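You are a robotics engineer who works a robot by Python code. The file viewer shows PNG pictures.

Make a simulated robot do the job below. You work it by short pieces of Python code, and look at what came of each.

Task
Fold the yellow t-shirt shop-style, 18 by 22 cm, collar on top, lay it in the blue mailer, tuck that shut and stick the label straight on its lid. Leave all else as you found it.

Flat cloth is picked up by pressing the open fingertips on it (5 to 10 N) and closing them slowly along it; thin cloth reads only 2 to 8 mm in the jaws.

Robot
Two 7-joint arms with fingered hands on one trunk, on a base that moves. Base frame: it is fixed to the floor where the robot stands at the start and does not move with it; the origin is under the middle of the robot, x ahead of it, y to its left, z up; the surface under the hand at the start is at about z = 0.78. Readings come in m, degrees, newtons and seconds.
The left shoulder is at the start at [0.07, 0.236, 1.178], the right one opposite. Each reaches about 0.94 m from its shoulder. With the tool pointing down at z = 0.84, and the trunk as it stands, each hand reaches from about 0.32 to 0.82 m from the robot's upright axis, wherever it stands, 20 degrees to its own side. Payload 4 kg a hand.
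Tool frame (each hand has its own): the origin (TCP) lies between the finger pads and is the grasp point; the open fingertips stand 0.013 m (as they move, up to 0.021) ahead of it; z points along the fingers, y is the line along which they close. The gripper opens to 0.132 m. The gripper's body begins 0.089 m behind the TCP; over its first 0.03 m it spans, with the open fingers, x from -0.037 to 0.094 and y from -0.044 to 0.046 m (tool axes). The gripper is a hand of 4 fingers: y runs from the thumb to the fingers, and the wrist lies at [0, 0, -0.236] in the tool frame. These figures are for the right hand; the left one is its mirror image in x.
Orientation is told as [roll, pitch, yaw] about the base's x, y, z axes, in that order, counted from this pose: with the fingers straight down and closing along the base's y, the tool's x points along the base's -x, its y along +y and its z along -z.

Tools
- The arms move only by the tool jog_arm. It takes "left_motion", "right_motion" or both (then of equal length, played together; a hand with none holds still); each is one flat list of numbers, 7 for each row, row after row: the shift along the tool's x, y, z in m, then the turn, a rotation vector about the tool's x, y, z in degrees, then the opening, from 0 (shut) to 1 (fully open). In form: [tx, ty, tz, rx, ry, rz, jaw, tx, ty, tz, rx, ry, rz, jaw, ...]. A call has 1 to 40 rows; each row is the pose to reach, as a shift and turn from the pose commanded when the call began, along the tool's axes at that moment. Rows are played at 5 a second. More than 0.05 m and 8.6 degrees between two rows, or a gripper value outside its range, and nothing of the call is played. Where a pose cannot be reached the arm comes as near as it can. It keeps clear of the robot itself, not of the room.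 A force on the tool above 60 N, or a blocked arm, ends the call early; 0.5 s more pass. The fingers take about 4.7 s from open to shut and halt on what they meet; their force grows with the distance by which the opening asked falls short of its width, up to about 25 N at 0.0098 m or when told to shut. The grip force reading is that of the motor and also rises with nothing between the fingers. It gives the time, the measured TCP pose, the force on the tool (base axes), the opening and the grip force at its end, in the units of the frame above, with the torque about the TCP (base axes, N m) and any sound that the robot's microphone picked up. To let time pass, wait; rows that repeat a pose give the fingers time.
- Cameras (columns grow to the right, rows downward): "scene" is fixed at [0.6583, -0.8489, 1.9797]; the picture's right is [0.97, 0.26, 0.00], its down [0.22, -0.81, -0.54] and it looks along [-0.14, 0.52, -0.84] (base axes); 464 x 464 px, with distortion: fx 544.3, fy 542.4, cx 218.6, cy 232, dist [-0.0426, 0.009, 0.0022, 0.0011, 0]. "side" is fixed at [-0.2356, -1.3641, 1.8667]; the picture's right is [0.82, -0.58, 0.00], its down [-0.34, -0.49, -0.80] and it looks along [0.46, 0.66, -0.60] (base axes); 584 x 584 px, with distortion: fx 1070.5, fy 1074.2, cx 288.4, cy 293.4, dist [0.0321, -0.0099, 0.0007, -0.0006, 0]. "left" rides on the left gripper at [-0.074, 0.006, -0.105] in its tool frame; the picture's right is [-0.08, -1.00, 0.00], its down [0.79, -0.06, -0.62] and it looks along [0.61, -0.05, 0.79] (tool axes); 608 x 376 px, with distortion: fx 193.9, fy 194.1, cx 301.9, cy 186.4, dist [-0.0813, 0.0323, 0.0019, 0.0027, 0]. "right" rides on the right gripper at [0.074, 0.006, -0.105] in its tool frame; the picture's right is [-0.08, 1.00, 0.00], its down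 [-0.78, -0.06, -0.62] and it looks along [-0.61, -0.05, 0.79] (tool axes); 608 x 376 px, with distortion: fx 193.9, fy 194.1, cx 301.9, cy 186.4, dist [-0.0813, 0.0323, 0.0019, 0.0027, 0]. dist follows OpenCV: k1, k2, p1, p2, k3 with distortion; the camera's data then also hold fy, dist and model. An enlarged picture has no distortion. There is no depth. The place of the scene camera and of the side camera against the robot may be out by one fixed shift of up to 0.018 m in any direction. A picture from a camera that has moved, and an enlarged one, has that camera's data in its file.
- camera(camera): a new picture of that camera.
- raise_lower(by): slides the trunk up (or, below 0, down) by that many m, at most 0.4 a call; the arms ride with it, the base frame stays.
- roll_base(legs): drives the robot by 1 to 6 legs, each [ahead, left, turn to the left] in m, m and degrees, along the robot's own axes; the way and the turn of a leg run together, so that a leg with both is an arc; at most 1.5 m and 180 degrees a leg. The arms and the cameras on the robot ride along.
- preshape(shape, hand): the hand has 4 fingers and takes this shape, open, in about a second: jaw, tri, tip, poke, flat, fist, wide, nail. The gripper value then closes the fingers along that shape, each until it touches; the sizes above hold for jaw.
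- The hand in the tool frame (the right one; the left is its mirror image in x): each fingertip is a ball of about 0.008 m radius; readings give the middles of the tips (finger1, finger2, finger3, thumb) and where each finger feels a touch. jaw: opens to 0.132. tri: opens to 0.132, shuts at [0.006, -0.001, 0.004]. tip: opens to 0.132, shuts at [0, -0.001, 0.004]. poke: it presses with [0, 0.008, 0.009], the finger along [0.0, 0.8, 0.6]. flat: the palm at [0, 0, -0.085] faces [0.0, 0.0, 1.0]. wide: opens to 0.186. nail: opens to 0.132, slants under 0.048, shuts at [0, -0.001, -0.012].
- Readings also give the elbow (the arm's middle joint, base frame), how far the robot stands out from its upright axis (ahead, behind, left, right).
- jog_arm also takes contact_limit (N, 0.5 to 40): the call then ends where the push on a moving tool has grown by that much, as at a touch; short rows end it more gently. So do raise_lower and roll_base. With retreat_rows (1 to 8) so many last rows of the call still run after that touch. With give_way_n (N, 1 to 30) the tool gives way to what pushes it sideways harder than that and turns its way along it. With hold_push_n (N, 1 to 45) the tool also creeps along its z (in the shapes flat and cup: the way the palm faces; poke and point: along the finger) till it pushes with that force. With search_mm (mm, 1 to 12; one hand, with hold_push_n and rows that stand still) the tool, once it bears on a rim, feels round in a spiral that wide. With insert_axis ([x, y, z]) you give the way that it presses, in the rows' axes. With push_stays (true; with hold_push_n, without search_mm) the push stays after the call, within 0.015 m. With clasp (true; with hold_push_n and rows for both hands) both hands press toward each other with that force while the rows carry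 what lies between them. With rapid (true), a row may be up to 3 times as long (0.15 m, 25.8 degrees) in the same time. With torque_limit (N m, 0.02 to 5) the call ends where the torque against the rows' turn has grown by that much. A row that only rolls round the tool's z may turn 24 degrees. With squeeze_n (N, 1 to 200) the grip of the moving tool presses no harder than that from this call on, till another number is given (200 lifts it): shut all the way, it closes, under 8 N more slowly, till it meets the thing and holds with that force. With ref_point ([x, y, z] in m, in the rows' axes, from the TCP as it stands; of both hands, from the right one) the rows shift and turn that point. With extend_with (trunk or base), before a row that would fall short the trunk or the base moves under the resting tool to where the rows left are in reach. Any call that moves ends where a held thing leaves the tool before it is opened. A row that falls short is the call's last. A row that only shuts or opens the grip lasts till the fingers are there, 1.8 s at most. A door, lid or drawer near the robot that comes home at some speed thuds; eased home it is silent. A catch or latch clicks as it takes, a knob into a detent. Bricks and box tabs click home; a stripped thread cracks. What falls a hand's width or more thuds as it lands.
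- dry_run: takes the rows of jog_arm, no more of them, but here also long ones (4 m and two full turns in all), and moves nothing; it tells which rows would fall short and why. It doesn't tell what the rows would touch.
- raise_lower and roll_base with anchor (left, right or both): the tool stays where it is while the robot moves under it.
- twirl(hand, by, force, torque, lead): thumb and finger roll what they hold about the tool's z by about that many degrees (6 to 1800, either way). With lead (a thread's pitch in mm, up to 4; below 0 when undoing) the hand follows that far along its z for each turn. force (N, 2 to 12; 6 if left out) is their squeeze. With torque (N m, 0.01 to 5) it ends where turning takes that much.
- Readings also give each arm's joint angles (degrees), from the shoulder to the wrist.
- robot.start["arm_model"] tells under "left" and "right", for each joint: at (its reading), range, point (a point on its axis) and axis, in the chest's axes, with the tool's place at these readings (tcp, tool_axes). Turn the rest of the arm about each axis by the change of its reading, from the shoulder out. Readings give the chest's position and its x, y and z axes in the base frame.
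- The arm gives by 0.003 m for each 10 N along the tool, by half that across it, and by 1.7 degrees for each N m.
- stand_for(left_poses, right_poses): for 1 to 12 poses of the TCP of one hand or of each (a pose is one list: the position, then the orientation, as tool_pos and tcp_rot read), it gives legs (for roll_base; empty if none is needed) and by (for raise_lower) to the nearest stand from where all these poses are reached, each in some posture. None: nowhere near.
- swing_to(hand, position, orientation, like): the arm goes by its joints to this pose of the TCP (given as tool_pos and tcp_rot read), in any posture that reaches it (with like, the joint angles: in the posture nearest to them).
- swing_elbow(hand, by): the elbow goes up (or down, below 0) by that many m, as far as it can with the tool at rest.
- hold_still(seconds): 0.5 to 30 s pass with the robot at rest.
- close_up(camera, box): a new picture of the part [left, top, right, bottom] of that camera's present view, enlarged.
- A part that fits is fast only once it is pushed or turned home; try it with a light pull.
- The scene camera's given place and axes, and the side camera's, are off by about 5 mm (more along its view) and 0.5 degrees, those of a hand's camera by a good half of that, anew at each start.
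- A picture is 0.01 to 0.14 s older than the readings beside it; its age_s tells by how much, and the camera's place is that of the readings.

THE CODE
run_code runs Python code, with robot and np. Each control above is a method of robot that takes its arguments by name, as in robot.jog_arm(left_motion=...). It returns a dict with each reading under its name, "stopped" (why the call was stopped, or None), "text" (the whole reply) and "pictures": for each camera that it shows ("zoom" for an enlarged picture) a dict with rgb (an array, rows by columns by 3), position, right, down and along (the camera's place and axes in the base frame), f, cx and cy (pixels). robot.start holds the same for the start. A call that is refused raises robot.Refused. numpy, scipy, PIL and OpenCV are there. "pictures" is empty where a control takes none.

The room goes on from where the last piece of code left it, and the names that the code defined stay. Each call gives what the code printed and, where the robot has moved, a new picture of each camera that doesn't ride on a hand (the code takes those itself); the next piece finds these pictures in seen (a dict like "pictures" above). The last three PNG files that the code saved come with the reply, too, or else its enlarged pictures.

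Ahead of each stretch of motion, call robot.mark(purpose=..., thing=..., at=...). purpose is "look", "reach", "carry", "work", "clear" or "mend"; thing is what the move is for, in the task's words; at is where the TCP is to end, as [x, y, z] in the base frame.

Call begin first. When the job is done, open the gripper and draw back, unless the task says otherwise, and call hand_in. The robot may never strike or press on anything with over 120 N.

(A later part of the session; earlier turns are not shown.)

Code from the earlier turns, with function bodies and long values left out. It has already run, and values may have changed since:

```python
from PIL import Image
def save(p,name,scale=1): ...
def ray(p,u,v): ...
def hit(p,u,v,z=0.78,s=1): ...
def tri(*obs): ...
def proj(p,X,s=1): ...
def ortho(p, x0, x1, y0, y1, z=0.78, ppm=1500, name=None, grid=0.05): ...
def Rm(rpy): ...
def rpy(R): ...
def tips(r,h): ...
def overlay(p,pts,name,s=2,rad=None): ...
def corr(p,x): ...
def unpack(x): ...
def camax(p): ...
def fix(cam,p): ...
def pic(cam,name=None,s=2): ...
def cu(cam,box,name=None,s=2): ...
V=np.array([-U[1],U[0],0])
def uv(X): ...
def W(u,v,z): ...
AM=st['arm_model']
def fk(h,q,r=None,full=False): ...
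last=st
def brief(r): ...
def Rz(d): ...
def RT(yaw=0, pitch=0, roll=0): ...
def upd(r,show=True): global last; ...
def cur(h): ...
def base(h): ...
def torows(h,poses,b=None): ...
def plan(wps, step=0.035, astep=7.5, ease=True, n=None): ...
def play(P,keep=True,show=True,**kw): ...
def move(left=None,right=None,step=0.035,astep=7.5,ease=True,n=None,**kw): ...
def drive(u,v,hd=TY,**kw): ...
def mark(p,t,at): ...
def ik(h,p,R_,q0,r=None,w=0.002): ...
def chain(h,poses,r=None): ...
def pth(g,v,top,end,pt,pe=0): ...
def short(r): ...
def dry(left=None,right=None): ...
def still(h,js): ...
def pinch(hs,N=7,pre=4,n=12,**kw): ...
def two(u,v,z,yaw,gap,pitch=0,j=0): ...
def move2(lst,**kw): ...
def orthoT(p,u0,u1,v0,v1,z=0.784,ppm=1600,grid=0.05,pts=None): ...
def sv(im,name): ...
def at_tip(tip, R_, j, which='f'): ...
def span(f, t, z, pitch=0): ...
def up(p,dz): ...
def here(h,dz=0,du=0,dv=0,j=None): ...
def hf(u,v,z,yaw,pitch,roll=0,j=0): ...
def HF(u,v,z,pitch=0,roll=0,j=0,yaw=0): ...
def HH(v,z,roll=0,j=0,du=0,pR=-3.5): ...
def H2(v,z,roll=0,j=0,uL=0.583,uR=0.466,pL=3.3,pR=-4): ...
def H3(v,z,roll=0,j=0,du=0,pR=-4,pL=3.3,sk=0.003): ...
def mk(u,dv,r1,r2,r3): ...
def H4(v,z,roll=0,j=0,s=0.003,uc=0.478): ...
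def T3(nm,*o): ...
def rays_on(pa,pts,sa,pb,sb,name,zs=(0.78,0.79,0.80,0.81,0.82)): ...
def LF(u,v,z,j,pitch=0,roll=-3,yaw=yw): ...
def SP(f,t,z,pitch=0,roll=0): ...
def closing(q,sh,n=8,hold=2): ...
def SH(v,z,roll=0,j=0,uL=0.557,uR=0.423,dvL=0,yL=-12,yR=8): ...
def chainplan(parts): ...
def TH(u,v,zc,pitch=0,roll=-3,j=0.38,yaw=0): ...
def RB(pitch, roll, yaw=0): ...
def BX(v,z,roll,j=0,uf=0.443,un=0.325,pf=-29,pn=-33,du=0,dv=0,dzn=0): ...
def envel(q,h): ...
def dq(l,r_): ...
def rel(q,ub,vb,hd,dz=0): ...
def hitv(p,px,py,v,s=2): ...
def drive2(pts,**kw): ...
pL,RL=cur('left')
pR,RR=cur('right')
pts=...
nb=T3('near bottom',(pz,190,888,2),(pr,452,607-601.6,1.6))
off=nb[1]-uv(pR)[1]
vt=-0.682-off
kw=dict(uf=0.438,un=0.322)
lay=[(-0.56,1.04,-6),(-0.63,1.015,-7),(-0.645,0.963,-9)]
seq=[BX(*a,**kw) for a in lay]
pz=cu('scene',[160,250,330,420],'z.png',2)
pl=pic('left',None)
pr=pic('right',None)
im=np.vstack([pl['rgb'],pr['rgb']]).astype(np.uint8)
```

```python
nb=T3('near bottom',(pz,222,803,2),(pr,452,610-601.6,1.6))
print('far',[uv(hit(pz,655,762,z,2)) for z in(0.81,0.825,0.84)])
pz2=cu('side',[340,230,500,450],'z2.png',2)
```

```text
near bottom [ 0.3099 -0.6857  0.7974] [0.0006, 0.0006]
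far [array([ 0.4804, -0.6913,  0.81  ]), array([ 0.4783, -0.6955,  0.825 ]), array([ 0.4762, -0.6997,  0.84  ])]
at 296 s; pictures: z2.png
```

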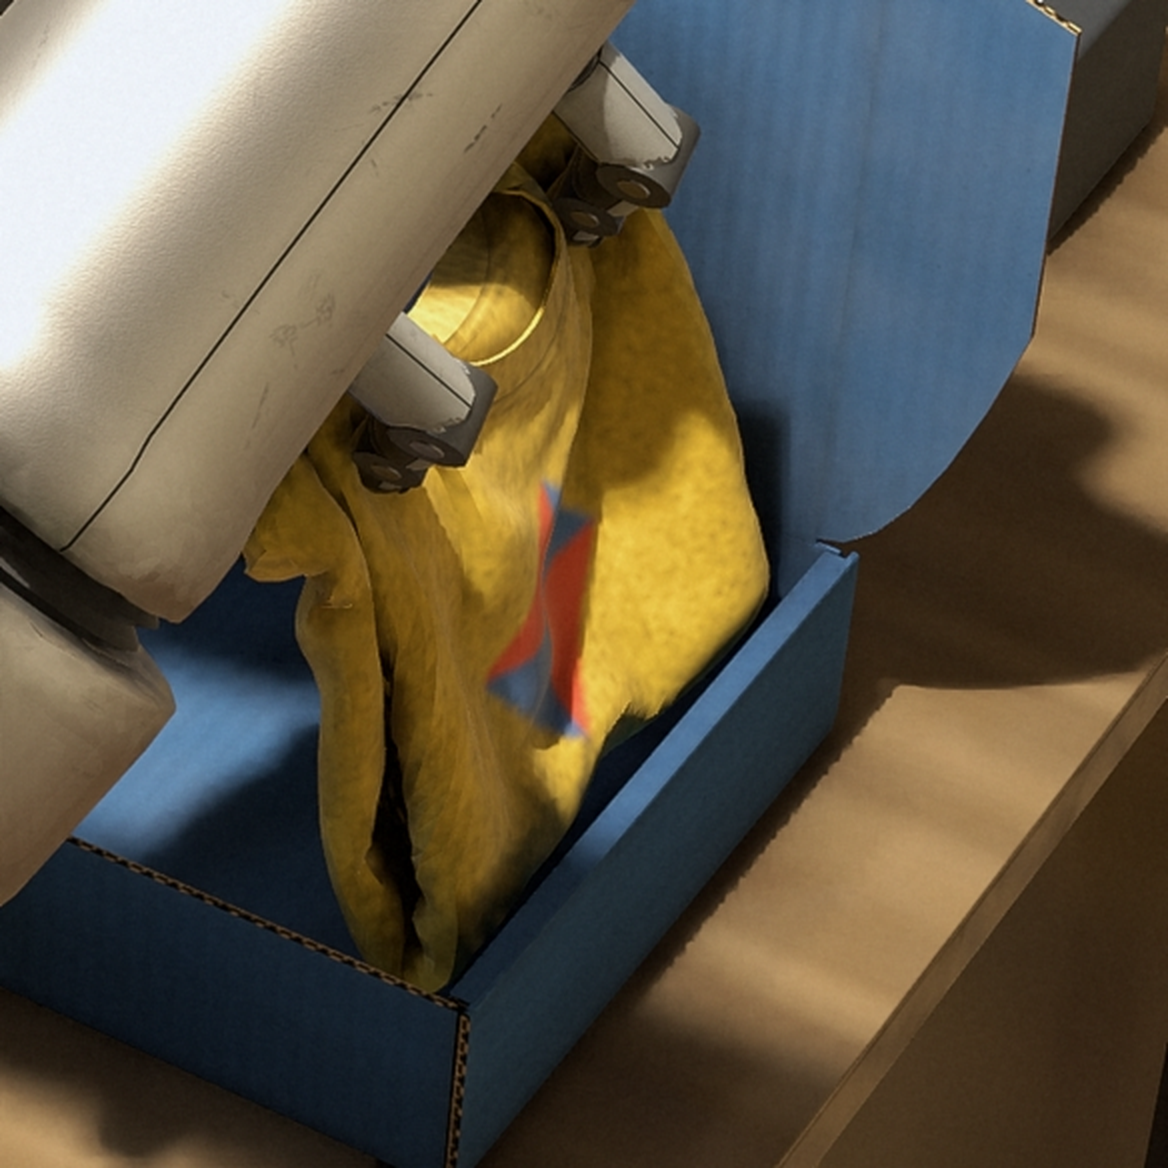

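```python
def handpts(q,h):
    # rough hull of the hand as spheres (centre, radius), tool frame of the right hand
    s=1 if h=='right' else -1; j=q[2]; S=[]
    ty=0.008+0.066*j; ky=0.040+0.030*j
    for x in(0.023,0,-0.023):
        for a,b in(((x,ty,0.005),(x,ky,-0.030)),((x,ky,-0.030),(x,0.034,-0.09))):
            for t in np.linspace(0,1,6): S.append((np.array(a)*(1-t)+np.array(b)*t,0.008+0.003*(t if a[2]>0 else 1)))
    for a,b in(((0,-ty-0.002,0.004),(0,-ky-0.002,-0.030)),((0,-ky-0.002,-0.030),(0,-0.034,-0.09))):
        for t in np.linspace(0,1,6): S.append((np.array(a)*(1-t)+np.array(b)*t,0.008+0.004*(t if a[2]>0 else 1)))
    for x in(-0.02,0,0.02):
        for y in(-0.026,0,0.026):
            for z in(-0.105,-0.13): S.append((np.array([x,y,z]),0.02))
    for z in(-0.16,-0.19,-0.236): S.append((np.array([0,0,z]),0.04))
    for x in(0.045,0.06): S.append((np.array([x,0.006,-0.125]),0.008))
    S.append((np.array([0.083,0.006,-0.118]),0.016))
    for z in(-0.135,-0.15): S.append((np.array([-0.048,0,z]),0.014))
    C=np.array([uv(q[0]+q[1]@(c*[s,1,1])) for c,_ in S]); return C,np.array([r for _,r in S])
BOXES={'front':((0.270,0.276),(-0.716,-0.432),(0.78,0.849)),'leftw':((0.27,0.491),(-0.442,-0.432),(0.78,0.849)),'rightw':((0.27,0.491),(-0.716,-0.706),(0.78,0.849)),'lid':((0.488,0.492),(-0.758,-0.388),(0.78,1.127))}
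def clear(q,h,B=None):
    C,r=handpts(q,h); o={}
    for k,b in (B or BOXES).items():
        b=np.array(b); d=np.linalg.norm(np.maximum(0,np.maximum(b[:,0]-C,C-b[:,1])),axis=1)-r; o[k]=round(float(d.min()),3)
    return o
for pf,pn,un in[(-29,-33,0.322),(-24,-27,0.323),(-24,-27,0.326)]:
    for z in(0.86,0.85,0.84):
        l,r_=BX(-0.565,z,-28,uf=0.438,un=un,pf=pf,pn=pn); l2,r2=BX(-0.52,z+0.005,-28,j=0.35,uf=0.438,un=un,pf=pf,pn=pn)
        print(pf,z,clear(l,'left')['lid'],clear(r_,'right')['front'],'| open',clear(l2,'left'),clear(r2,'right'))
```

```text
-29 0.86 0.019 -0.0 | open {'front': 0.1, 'leftw': 0.015, 'rightw': 0.15, 'lid': 0.019} {'front': -0.0, 'leftw': 0.015, 'rightw': 0.15, 'lid': 0.136}
-29 0.85 0.019 -0.006 | open {'front': 0.091, 'leftw': 0.011, 'rightw': 0.148, 'lid': 0.019} {'front': -0.006, 'leftw': 0.011, 'rightw': 0.147, 'lid': 0.136}
-29 0.84 0.019 -0.009 | open {'front': 0.083, 'leftw': 0.006, 'rightw': 0.146, 'lid': 0.019} {'front': -0.007, 'leftw': 0.006, 'rightw': 0.145, 'lid': 0.136}
-24 0.86 0.006 0.003 | open {'front': 0.11, 'leftw': 0.015, 'rightw': 0.15, 'lid': 0.006} {'front': 0.004, 'leftw': 0.015, 'rightw': 0.15, 'lid': 0.134}
-24 0.85 0.006 -0.001 | open {'front': 0.102, 'leftw': 0.011, 'rightw': 0.148, 'lid': 0.006} {'front': -0.0, 'leftw': 0.011, 'rightw': 0.148, 'lid': 0.134}
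-24 0.84 0.006 -0.004 | open {'front': 0.094, 'leftw': 0.006, 'rightw': 0.146, 'lid': 0.006} {'front': -0.004, 'leftw': 0.006, 'rightw': 0.146, 'lid': 0.134}
-24 0.86 0.006 0.006 | open {'front': 0.11, 'leftw': 0.015, 'rightw': 0.15, 'lid': 0.006} {'front': 0.006, 'leftw': 0.015, 'rightw': 0.15, 'lid': 0.131}
-24 0.85 0.006 0.001 | open {'front': 0.102, 'leftw': 0.011, 'rightw': 0.148, 'lid': 0.006} {'front': 0.002, 'leftw': 0.011, 'rightw': 0.148, 'lid': 0.131}
-24 0.84 0.006 -0.003 | open {'front': 0.094, 'leftw': 0.006, 'rightw': 0.146, 'lid': 0.006} {'front': -0.001, 'leftw': 0.006, 'rightw': 0.146, 'lid': 0.131}
at 296 s; pictures: none, as the robot has not moved
```

```python
seq=[BX(-0.643,0.944,-11,uf=0.438,un=0.322),BX(-0.628,0.919,-15,uf=0.437,un=0.322,pf=-28,pn=-32),BX(-0.598,0.888,-22,uf=0.437,un=0.323,pf=-26,pn=-30),BX(-0.565,0.863,-28,uf=0.437,un=0.324,pf=-24.5,pn=-28)]
ok=dq([s[0] for s in seq],[s[1] for s in seq]); print(ok)
if ok=='ok':
    mark('carry','yellow t-shirt',seq[-1][1][0])
    move2(seq,step=0.014,astep=4)
    pz=cu('scene',[160,250,330,420],'z.png',2)
    pl=pic('left',None); pr=pic('right',None)
    im=np.vstack([pl['rgb'],pr['rgb']]).astype(np.uint8)
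    Image.fromarray(im).resize((int(608*1.6),int(752*1.6)),Image.LANCZOS).save('h.png')
    pz2=cu('side',[260,230,500,460],'z2.png',1.6)
```

```text
ok
t 299.3 stopped: None
  left uvz [ 0.4371 -0.5639  0.8631] rpyT [-30.3 -21.4  11.8] F [ 0.  -1.6  0.3] w 0.0092 g 13.2 elb [ 0.23 -0.18  1.24] q [ 102   16 -117   97  -35  -12  -95]
  right uvz [ 0.3238 -0.5637  0.8634] rpyT [-31.2 -24.7  14.1] F [ 1.3 -0.8  1.7] w 0.0081 g 13.1 elb [ 0.19 -0.62  1.32] q [ 118  -13 -129  111  -75   -3  109]
at 299 s; pictures: scene, side, z.png, h.png, z2.png
```

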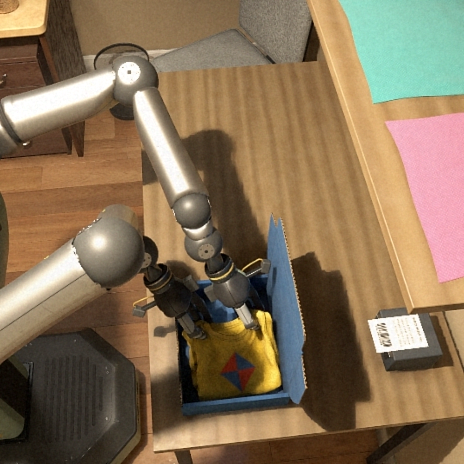

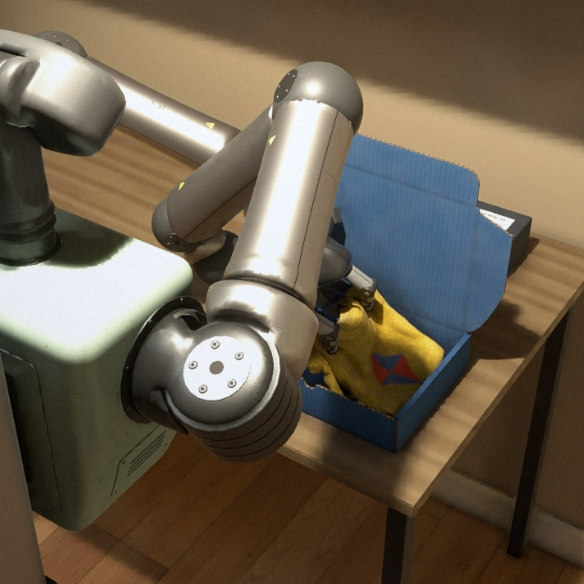

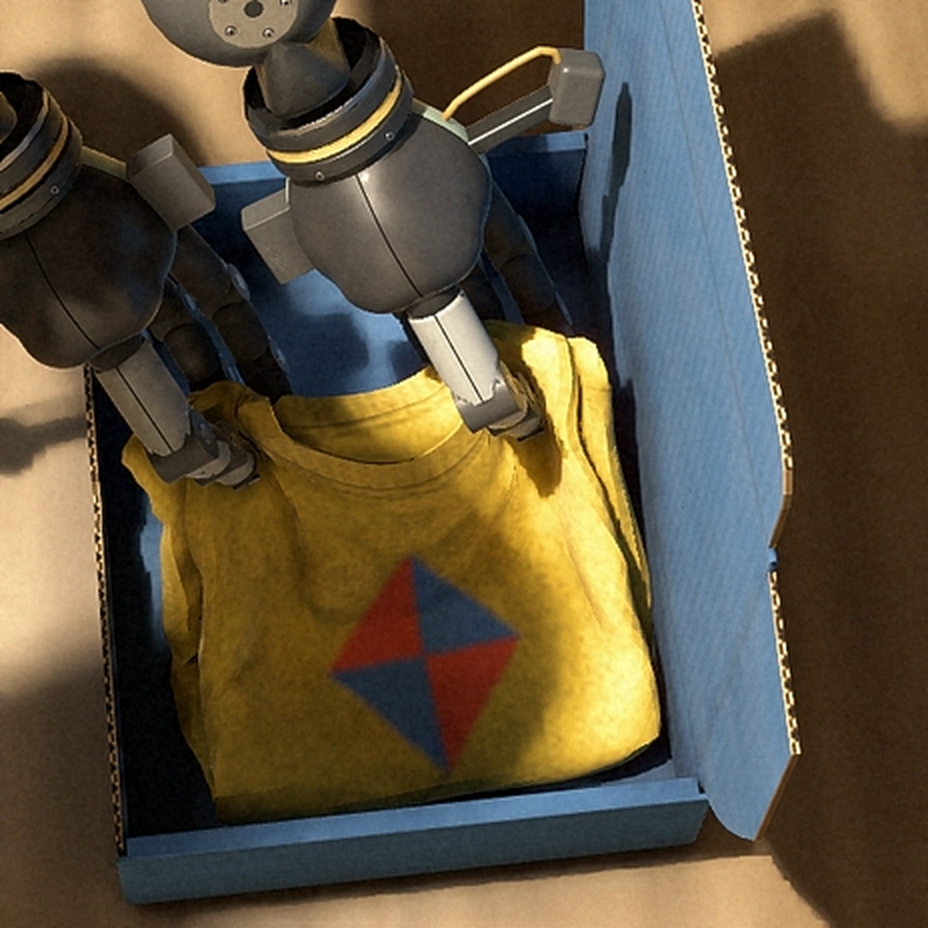

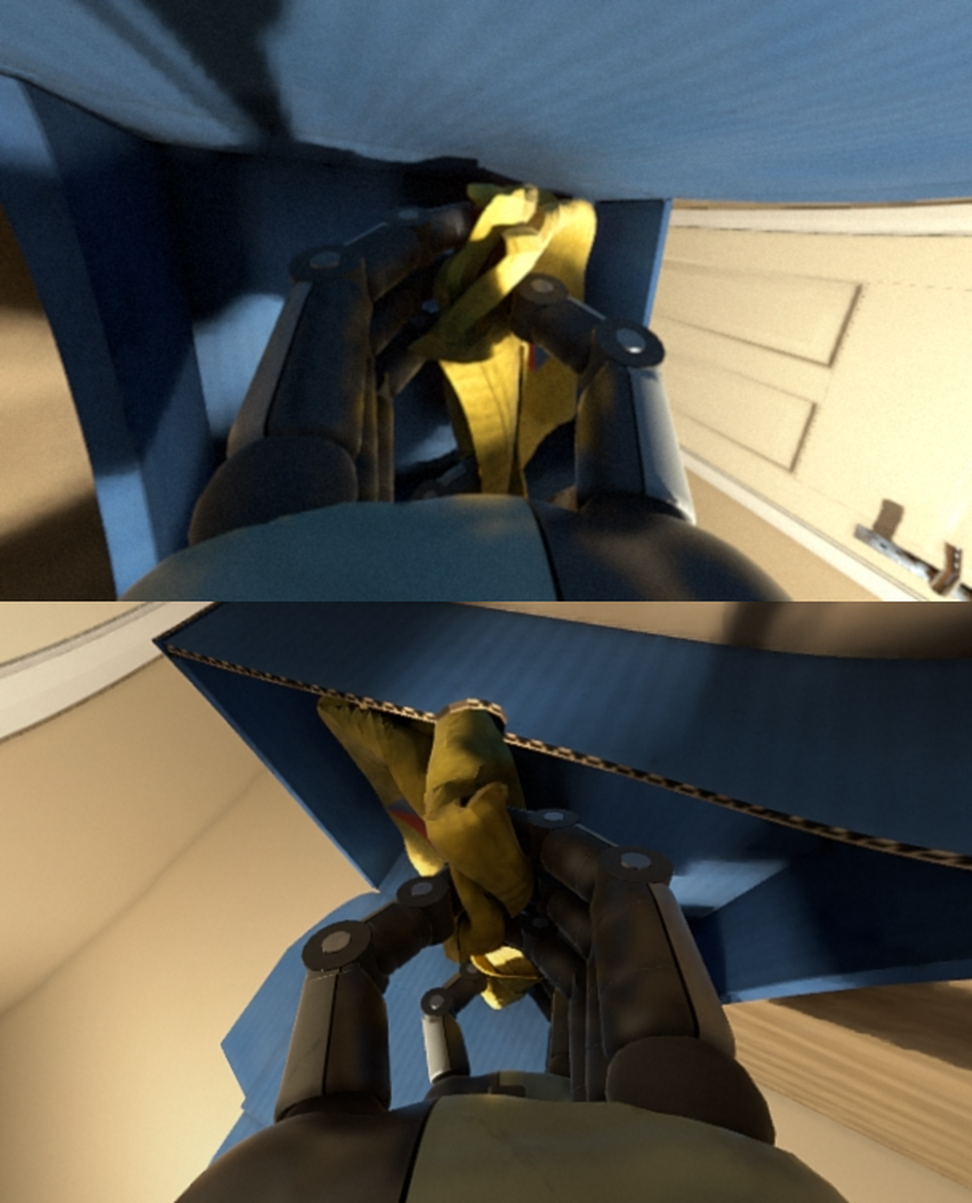

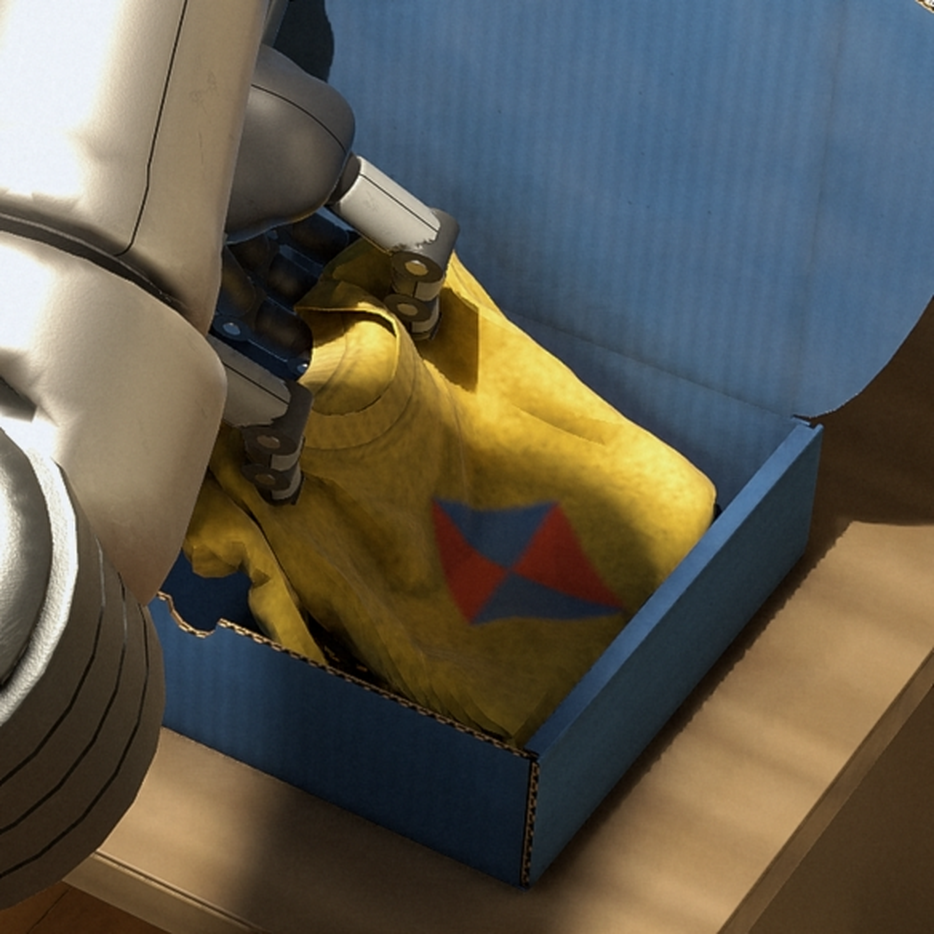

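```python
nb=T3('near fold corner',(pz,217,803,2),(pr,322,702-601.6,1.6))
T3('far fold corner',(pz,658,738,2),(pz2,713,505,1.6))
T3('kite c',(pz,426,655,2),(pz2,508,568,1.6))
kw=dict(uf=0.437,un=0.324,pf=-24.5,pn=-28)
rows=[(-0.559,0.862,0),(-0.551,0.861,0),(-0.544,0.861,0.10),(-0.538,0.861,0.14),(-0.533,0.861,0.18),(-0.528,0.861,0.22),(-0.522,0.862,0.26),(-0.515,0.864,0.30),(-0.507,0.868,0.33),(-0.499,0.876,0.35),(-0.492,0.890,0.35),(-0.488,0.908,0.35),(-0.487,0.926,0.35),(-0.487,0.936,0.35)]
rl=[-28]*9+[-27,-25,-22,-19,-18]
seq=[BX(v,z,r,j=j,**kw) for (v,z,j),r in zip(rows,rl)]
print(dq([s[0] for s in seq],[s[1] for s in seq]))
print([min(min(clear(s[0],'left').values()),min(clear(s[1],'right').values())) for s in seq])
```

```text
near fold corner [ 0.3069 -0.6898  0.81  ] [0.0009, 0.0009]
far fold corner [ 0.485  -0.6796  0.7981] [0.0009, 0.0009]
kite c [ 0.3961 -0.6379  0.8077] [0.0007, 0.0007]
ok
[0.005, 0.004, 0.004, 0.004, 0.003, 0.003, 0.003, 0.004, 0.006, 0.008, 0.008, 0.008, 0.008, 0.008]
at 299 s; pictures: scene, side
```

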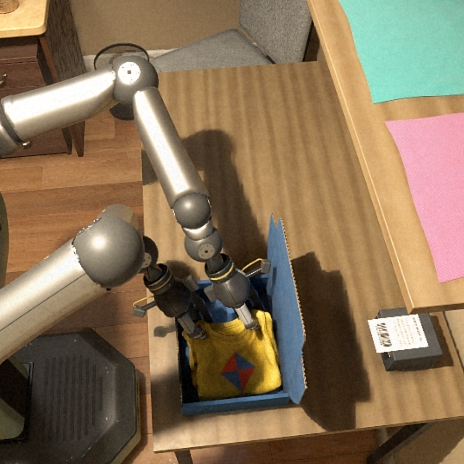

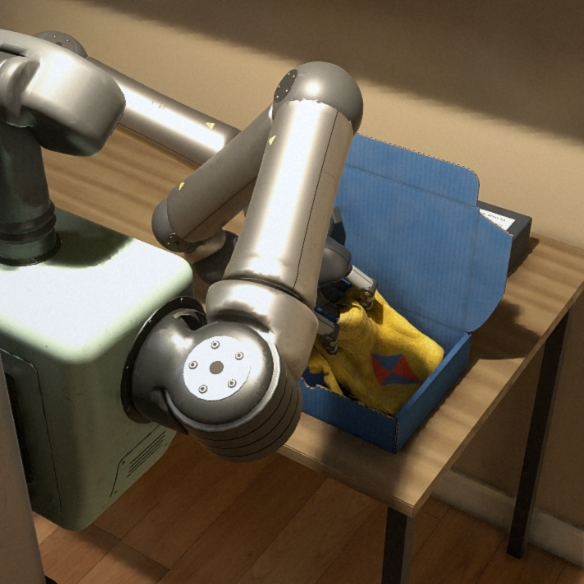

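```python
P={'left':[s[0] for s in seq],'right':[(s[1][0]+V*min(0.008,0.004*(i+1))*(1 if i<8 else 0.5),s[1][1],s[1][2]) for i,s in enumerate(seq)]}
mark('clear','yellow t-shirt',P['right'][-1][0])
play(P)
pz=cu('scene',[160,250,330,420],'z.png',2)
pl=pic('left',None); pr=pic('right',None)
im=np.vstack([pl['rgb'],pr['rgb']]).astype(np.uint8)
Image.fromarray(im).resize((int(608*1.6),int(752*1.6)),Image.LANCZOS).save('h.png')
pz2=cu('side',[260,230,500,460],'z2.png',1.6)
```

```text
t 302.7 stopped: None
  left uvz [ 0.4376 -0.4859  0.936 ] rpyT [-19.6 -23.4   8.1] F [ 0.7 -0.7  0.4] w 0.0448 g 0.0 elb [ 0.2  -0.16  1.31] q [ 115   21 -118  103  -46   -4  -93]
  right uvz [ 0.3246 -0.481   0.9362] rpyT [-20.3 -26.3   9.6] F [ 0.9 -0.4  1.6] w 0.0451 g 0.1 elb [ 0.16 -0.62  1.37] q [ 128  -12 -120  107  -71    7  108]
at 303 s; pictures: scene, side, z.png, h.png, z2.png
```

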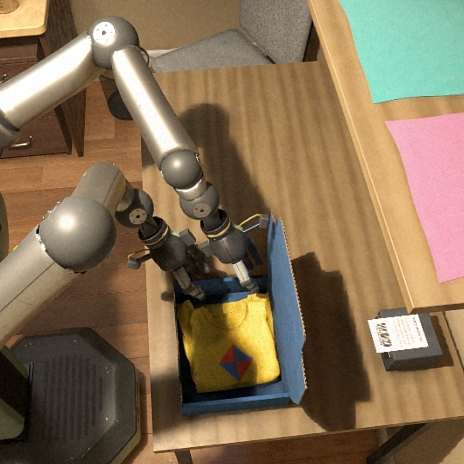

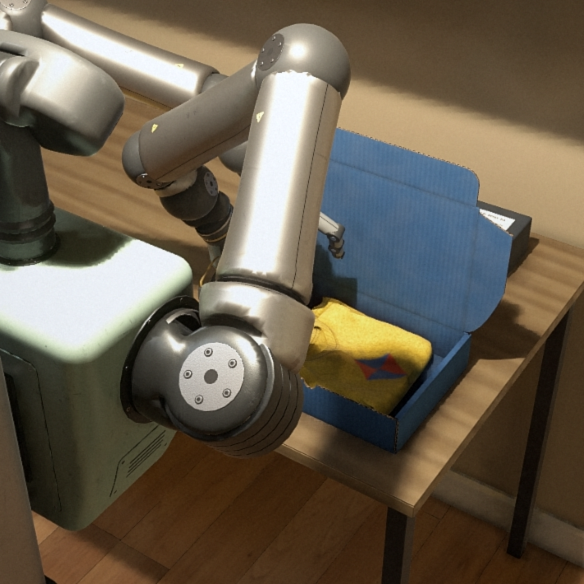

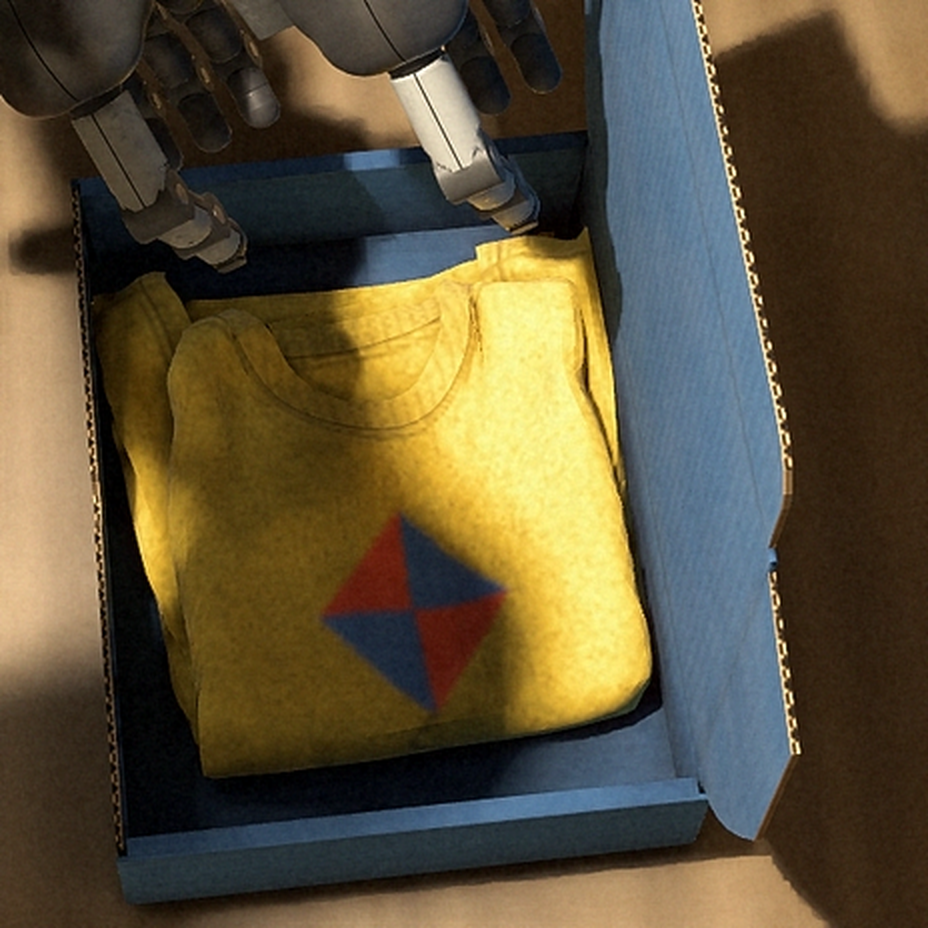

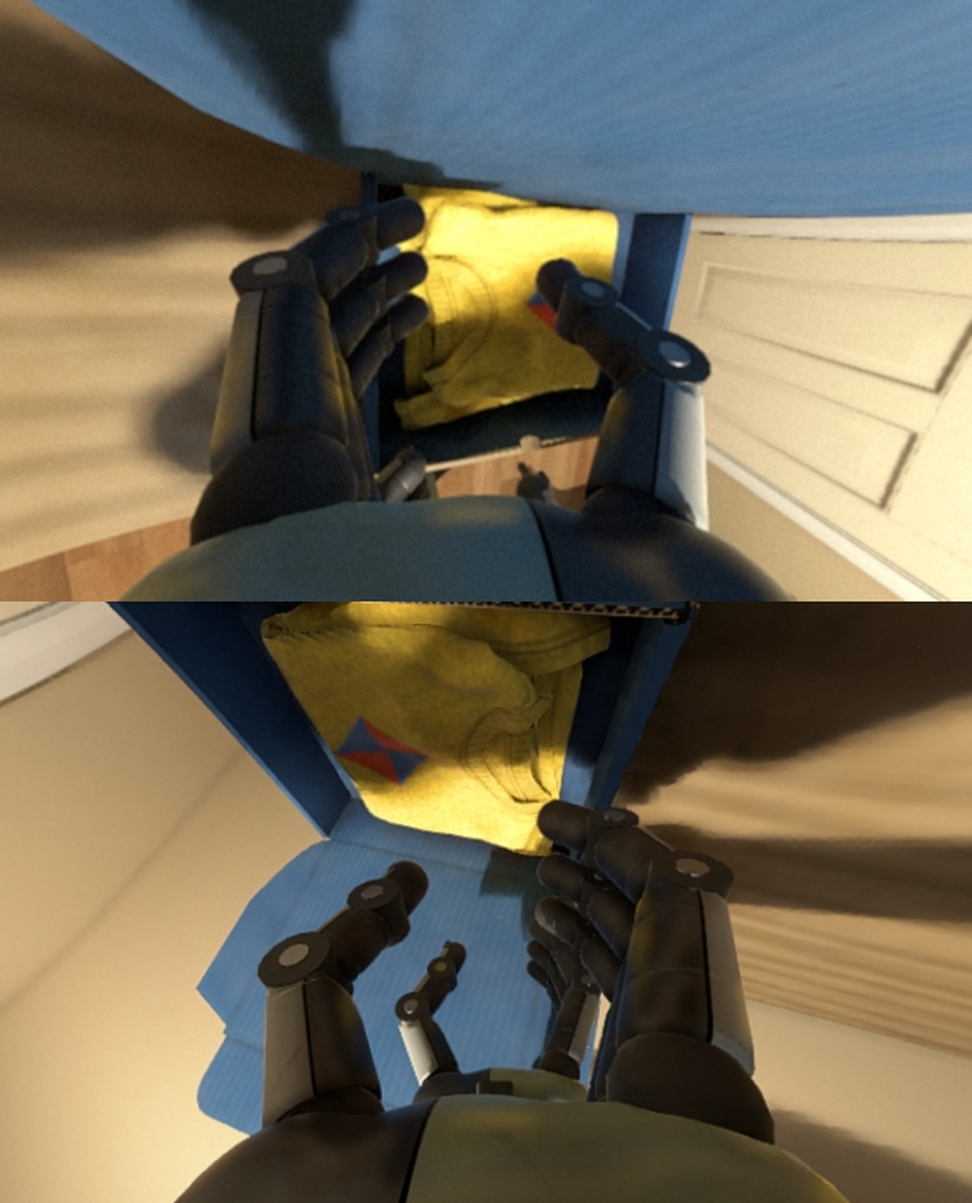

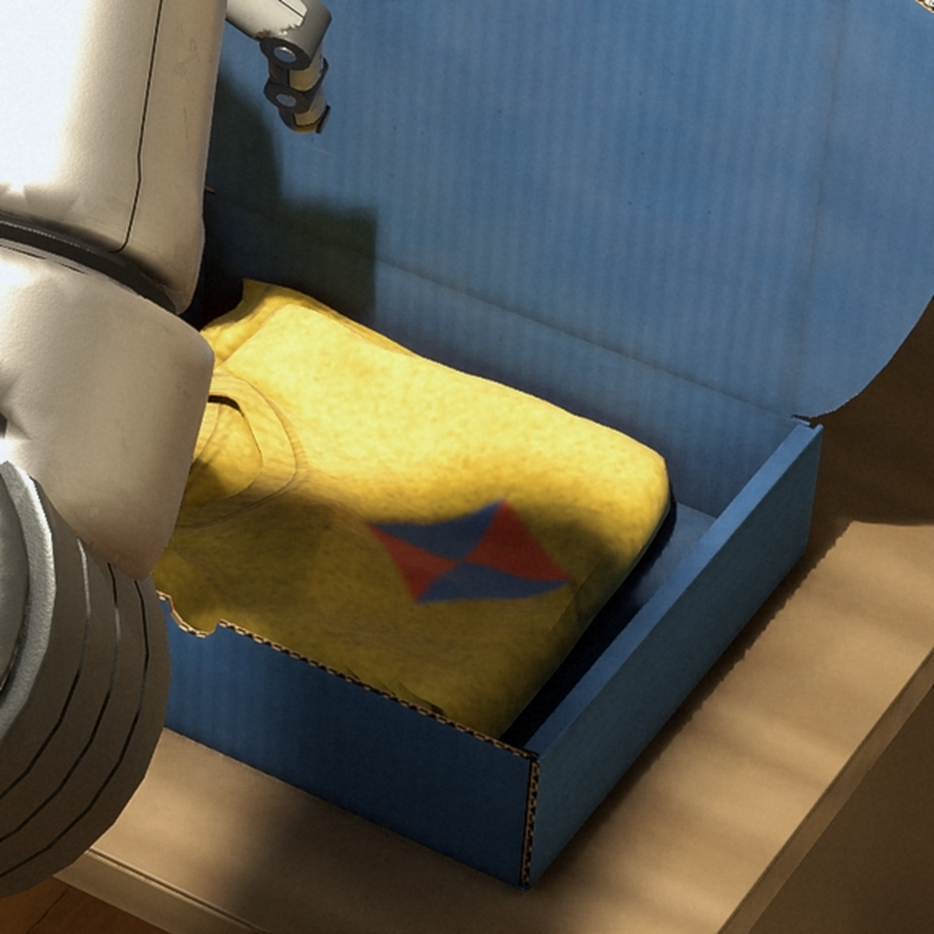

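```python
g1=orthoT(pl,0.25,0.51,-0.73,-0.41,0.793,2000); g2=orthoT(pr,0.25,0.51,-0.73,-0.41,0.793,2000); g3=orthoT(pz,0.25,0.51,-0.73,-0.41,0.793,2000)
sv(np.vstack([np.hstack([g3,g1]),np.hstack([g2,orthoT(pz2,0.25,0.51,-0.73,-0.41,0.793,2000)])]),'o.png')
zr=cu('right',[140,0,440,190],'zr.png',2)
zs=cu('scene',[170,285,230,345],'zs.png',2)
```

```text
at 303 s; pictures: o.png, zr.png, zs.png
```

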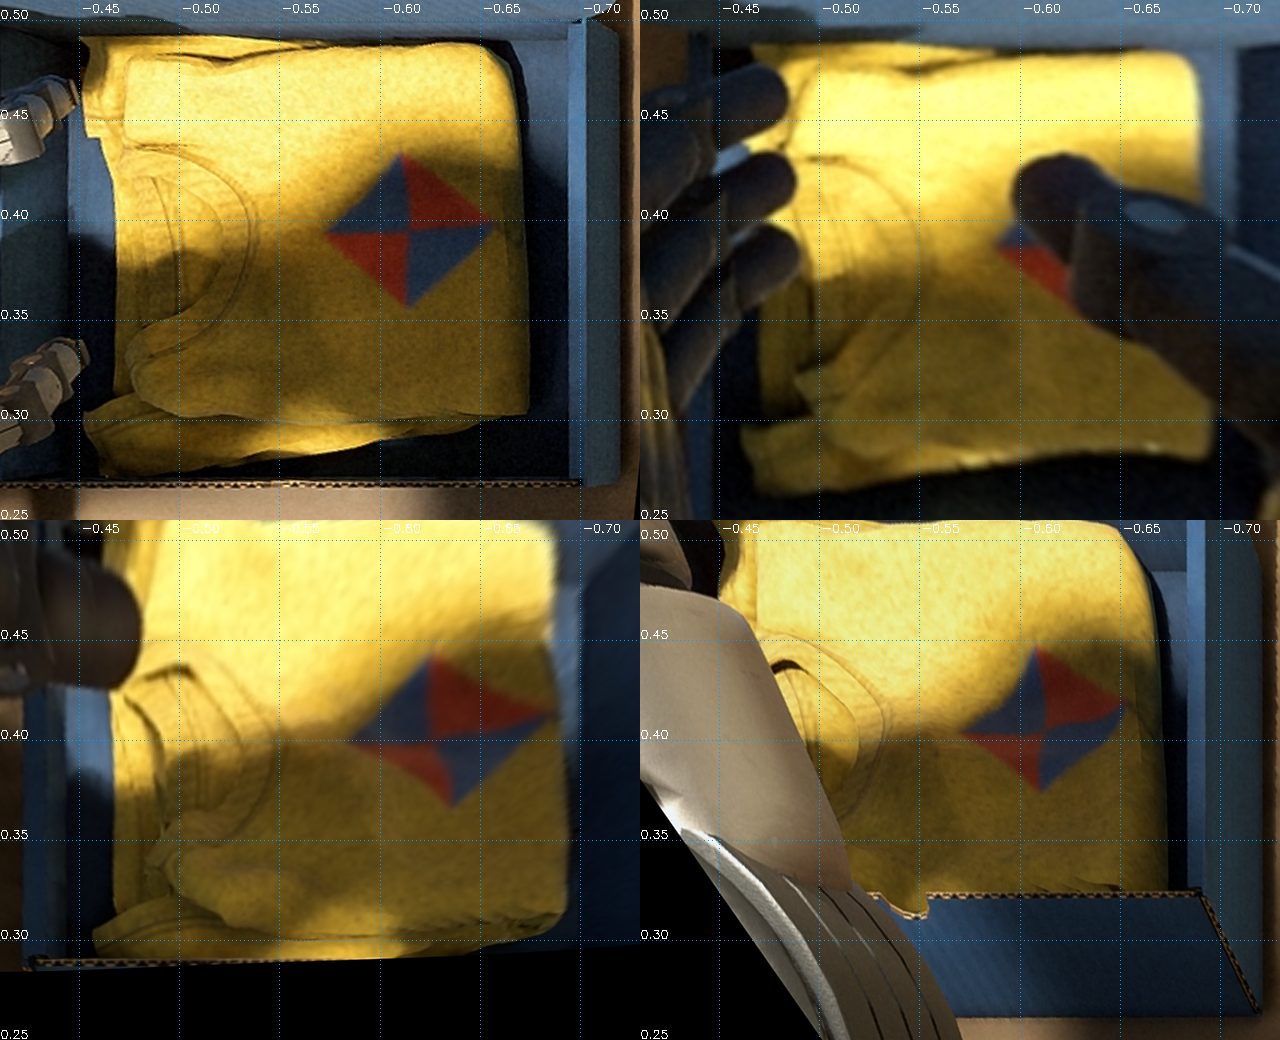

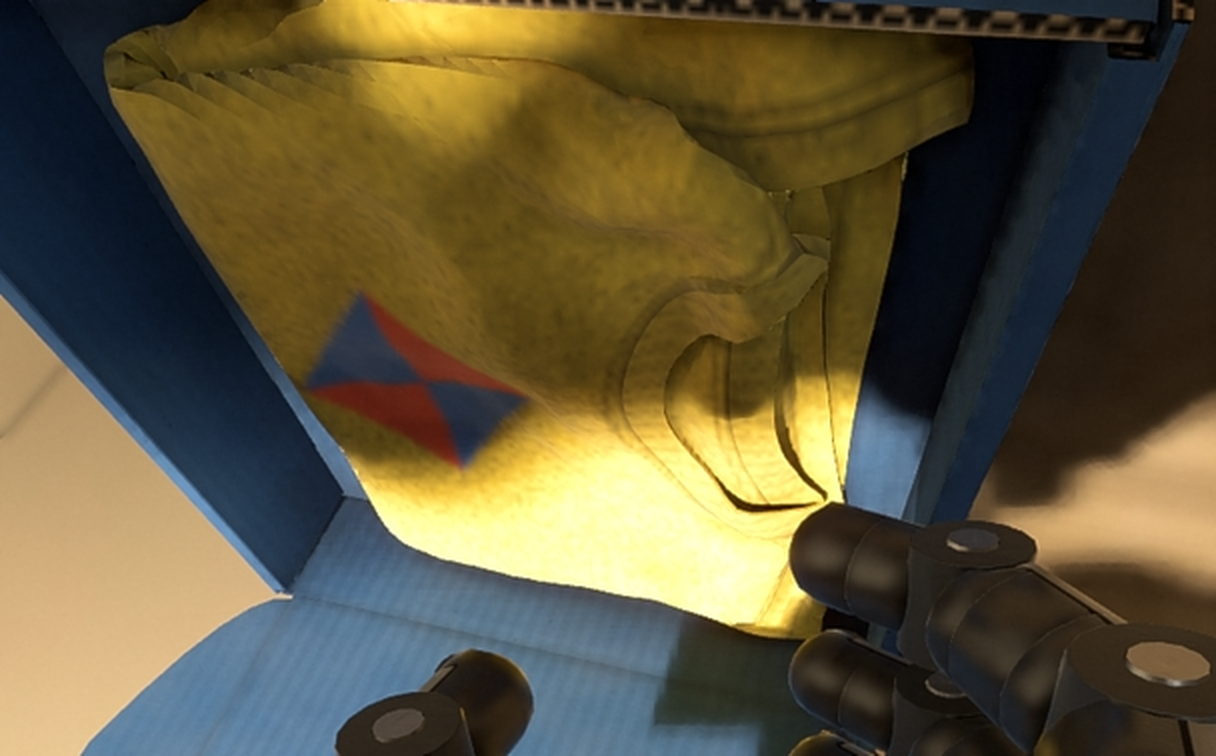

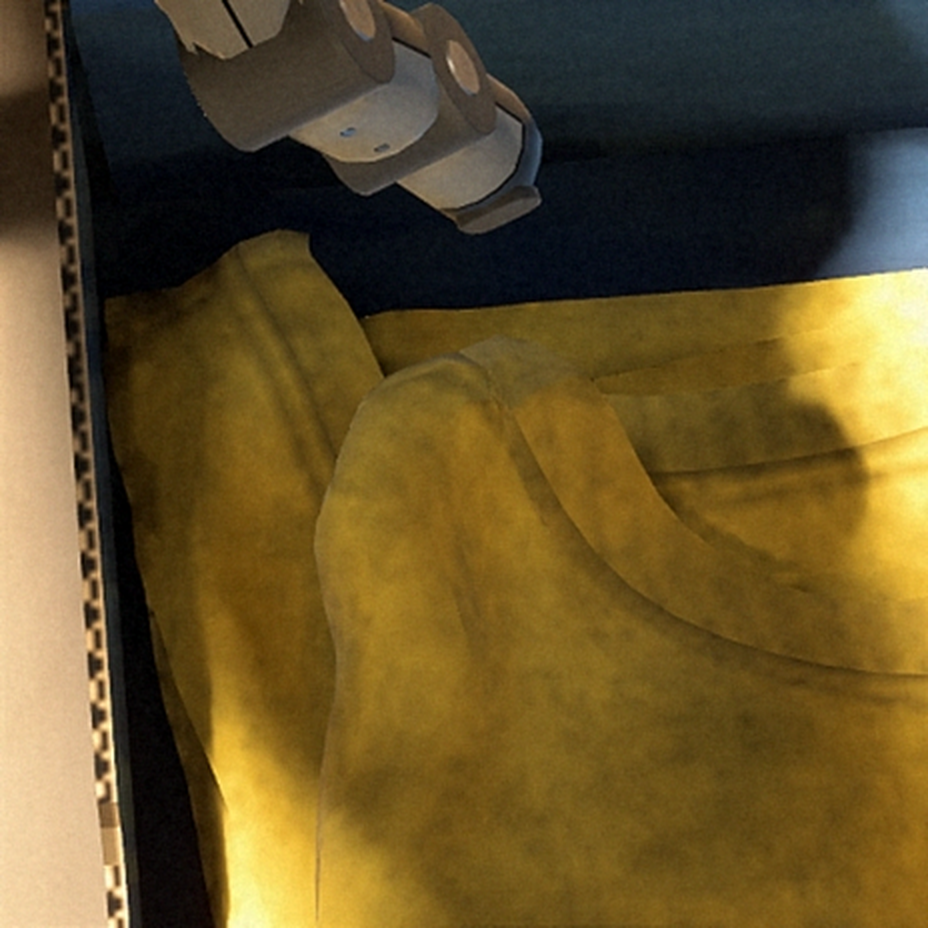

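```python
T3('flap corner',(zs,300,232,2),(zr,968,122,2))
T3('flap/hem cross',(zs,366,318,2),(zr,905,153,2))
T3('shoulder corner',(zs,316,535,2),(zr,672,113,2))
T3('collar end',(zs,495,338,2),(zr,826,258,2))
T3('fold near',(pz,204,776,2),(zr,106,58,2))
T3('kite',(pz,413,612,2),(zr,425,383,2))
T3('kite',(pz,413,612,2),(pz2,462,562,1.6))
T3('far hem',(pz,586,228,2),(pz2,245,280,1.6))
T3('far shoulder',(pz,570,281,2),(pz2,296,306,1.6))
T3('far fold',(pz,650,675,2),(pz2,664,460,1.6))
zl=cu('left',[200,90,440,300],'zl.png',2)
def skel(h):
    return last[h+'_fingertips']
```

```text
flap corner [ 0.3029 -0.4556  0.799 ] [0.0006, 0.0006]
flap/hem cross [ 0.3121 -0.4677  0.793 ] [0.0, 0.0]
shoulder corner [ 0.2997 -0.5145  0.8161] [0.0029, 0.0029]
collar end [ 0.3305 -0.4801  0.8058] [0.0013, 0.0013]
fold near [ 0.3032 -0.6759  0.8013] [0.0002, 0.0002]
kite [ 0.3933 -0.6185  0.8013] [0.0004, 0.0004]
kite [ 0.3934 -0.6189  0.8038] [0.0002, 0.0002]
far hem [ 0.4882 -0.4599  0.8136] [0.0001, 0.0001]
far shoulder [ 0.4767 -0.4897  0.8213] [0.0018, 0.0018]
far fold [ 0.484  -0.6576  0.8113] [0.0004, 0.0004]
at 303 s; pictures: zl.png
```

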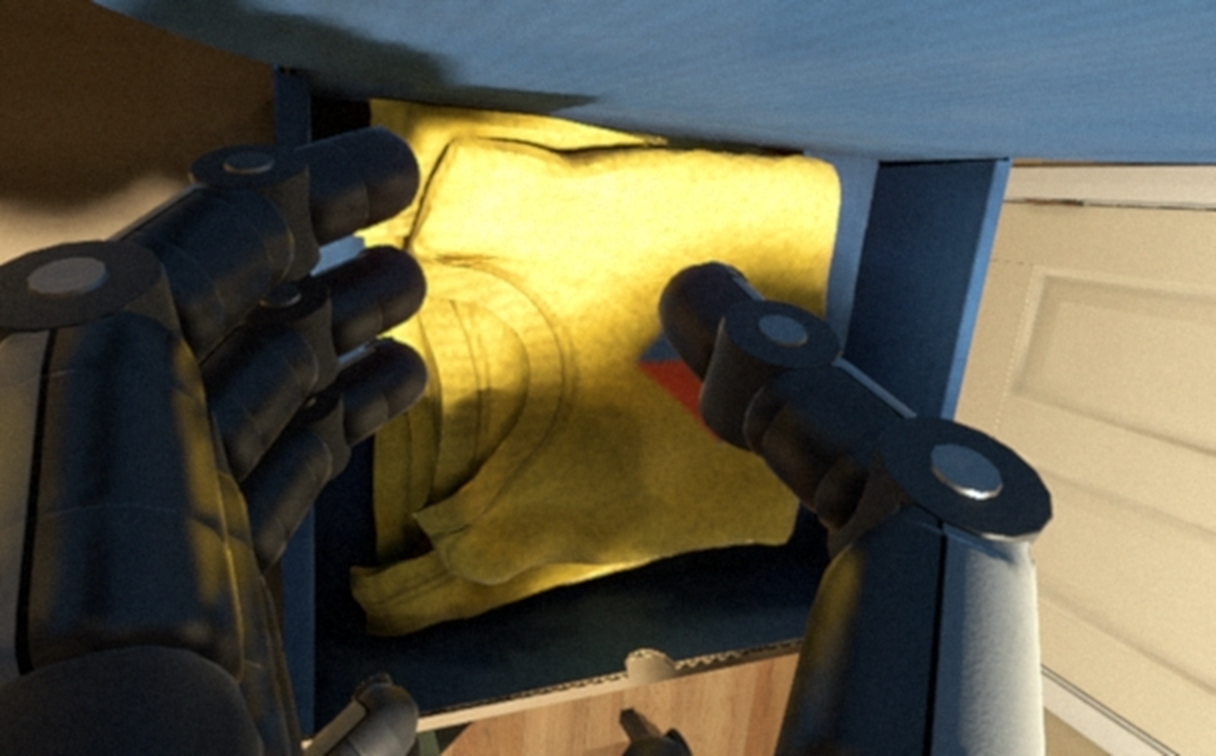

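```python
def RYZ(y,z):
    y=W(*y); z=W(*z); z=z/np.linalg.norm(z); y=y-z*(y@z); y/=np.linalg.norm(y); return np.stack([np.cross(y,z),y,z],1)
def HZR(h,al,dn=0,outer='f'):
    s=1 if h=='left' else -1; a=np.radians(al); d=np.radians(dn)
    y=np.array([np.cos(a),s*np.sin(a),0]); z=np.array([np.sin(a)*np.cos(d),-s*np.cos(a)*np.cos(d),-np.sin(d)])
    return RYZ(y if outer=='f' else -y,z)
def F1(u,v,zc,pitch,roll,j):   # right hand, finger1's ball at the point
    R_=RT(0,pitch,roll); return (W(u,v,zc)-R_@np.array([0.023,0.008+0.066*j,0.005]),R_,j)
a1=F1(0.296,-0.455,0.905,-12,-10,0.6); a2=F1(0.291,-0.468,0.86,-2,-7,0.85); a3=F1(0.290,-0.470,0.83,0,-7,0.88)
st=[F1(0.290,-0.470,0.802,0,-7,0.88),F1(0.30,-0.470,0.8005,-4,-7,0.88),F1(0.333,-0.471,0.801,-12,-7,0.88),F1(0.336,-0.471,0.83,-13,-7,0.88)]
for q in [a1,a2,a3]+st: print(uv(q[0]),clear(q,'right'))
L1=(W(0.425,-0.43,0.965),RT(0,-42,-20),0.38); L2=(W(0.42,-0.385,0.99),HZR('left',68,20),0.42); L3=(W(0.42,-0.375,1.0),HZR('left',65,0),0.45)
print([clear(q,'left') for q in(L1,L2,L3)])
print(dq([L1,L2,L3]+[L3]*4,[a1,a2,a3]+st))
chain('left',[L1,L2,L3])
```

```text
[ 0.3175 -0.5002  0.9228] {'front': 0.051, 'leftw': 0.049, 'rightw': 0.167, 'lid': 0.138}
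[ 0.3138 -0.5309  0.8736] {'front': 0.011, 'leftw': 0.02, 'rightw': 0.105, 'lid': 0.117}
[ 0.313 -0.535  0.843] {'front': 0.004, 'leftw': 0.015, 'rightw': 0.095, 'lid': 0.113}
[ 0.313 -0.535  0.815] {'front': 0.003, 'leftw': 0.012, 'rightw': 0.095, 'lid': 0.113}
[ 0.3226 -0.5348  0.8151] {'front': 0.01, 'leftw': 0.012, 'rightw': 0.095, 'lid': 0.113}
[ 0.3545 -0.5354  0.8187] {'front': 0.035, 'leftw': 0.012, 'rightw': 0.094, 'lid': 0.101}
[ 0.3573 -0.5354  0.848 ] {'front': 0.043, 'leftw': 0.016, 'rightw': 0.095, 'lid': 0.099}
[{'front': 0.151, 'leftw': 0.083, 'rightw': 0.264, 'lid': 0.035}, {'front': 0.154, 'leftw': 0.132, 'rightw': 0.307, 'lid': 0.045}, {'front': 0.137, 'leftw': 0.132, 'rightw': 0.318, 'lid': 0.057}]
left hand would fall short: row 1, 3, 4, 5, 6, 7 (row 1: the arm would meet the other arm; short by 0.034 m and 9.0 degrees | right hand would fall short: row 1 (row 1: the arm would meet the other arm; short by 0.012 m and 9.0 degrees
l [ 0.425 -0.43   0.965] [ 118   31 -121  121  -44  -28  -90] err 0.000 0.0 elb [ 0.17 -0.1   1.31] wr [ 0.27 -0.37  1.13]
l [ 0.42  -0.385  0.99 ] [ 115   47 -140  132   10  -52 -165] err 0.000 0.0 elb [ 0.13 -0.01  1.26] wr [ 0.21 -0.3   1.07]
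l [ 0.42  -0.375  1.   ] [ 117   46 -145  131   25  -50 -170] err 0.021 15.0 elb [ 0.13 -0.01  1.27] wr [ 0.22 -0.29  1.07]
at 303 s; pictures: scene, side
```

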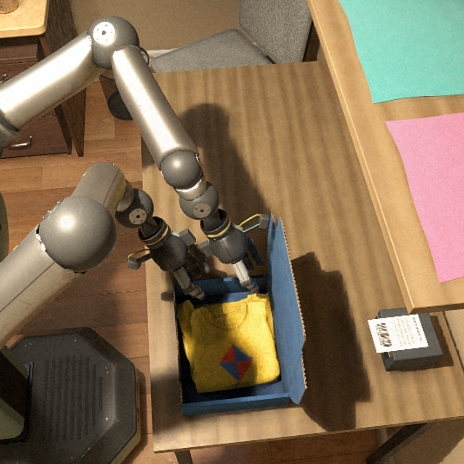

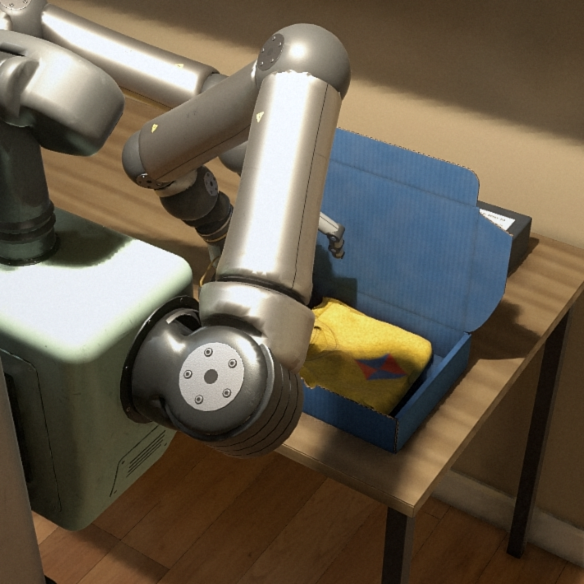

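```python
for h in('left','right'):
    print(h,AM[h]['range']); print(' at',AM[h]['at'])
    print(np.round(AM[h]['point'],3).tolist())
zl1=cu('scene',[355,290,455,390],'lab.png',2)
zl2=cu('side',[450,170,560,280],'lab2.png',1.5)
```

```text
left [[-66.0, 170.0], [-23.0, 147.0], [-147.0, 147.0], [2.0, 144.0], [-84.0, 84.0], [-115.0, 115.0], [-172.0, 172.0]]
 at [133.02, 50.93, -126.95, 130.55, -71.74, 18.5, -106.22]
[[0.066, 0.162, 0.0], [0.066, 0.235, 0.001], [0.114, 0.316, 0.046], [0.253, 0.489, 0.15], [0.382, 0.249, 0.078], [0.406, 0.255, 0.004], [0.406, 0.255, -0.051]]
right [[-66.0, 170.0], [-23.0, 147.0], [-147.0, 147.0], [2.0, 144.0], [-84.0, 84.0], [-115.0, 115.0], [-172.0, 172.0]]
 at [134.47, 37.52, -121.64, 121.76, -69.56, 27.41, 79.78]
[[0.066, -0.163, 0.0], [0.066, -0.236, 0.0], [0.125, -0.299, 0.058], [0.286, -0.426, 0.194], [0.405, -0.181, 0.124], [0.442, -0.187, 0.055], [0.442, -0.186, -0.0]]
at 303 s; pictures: lab.png, lab2.png
```

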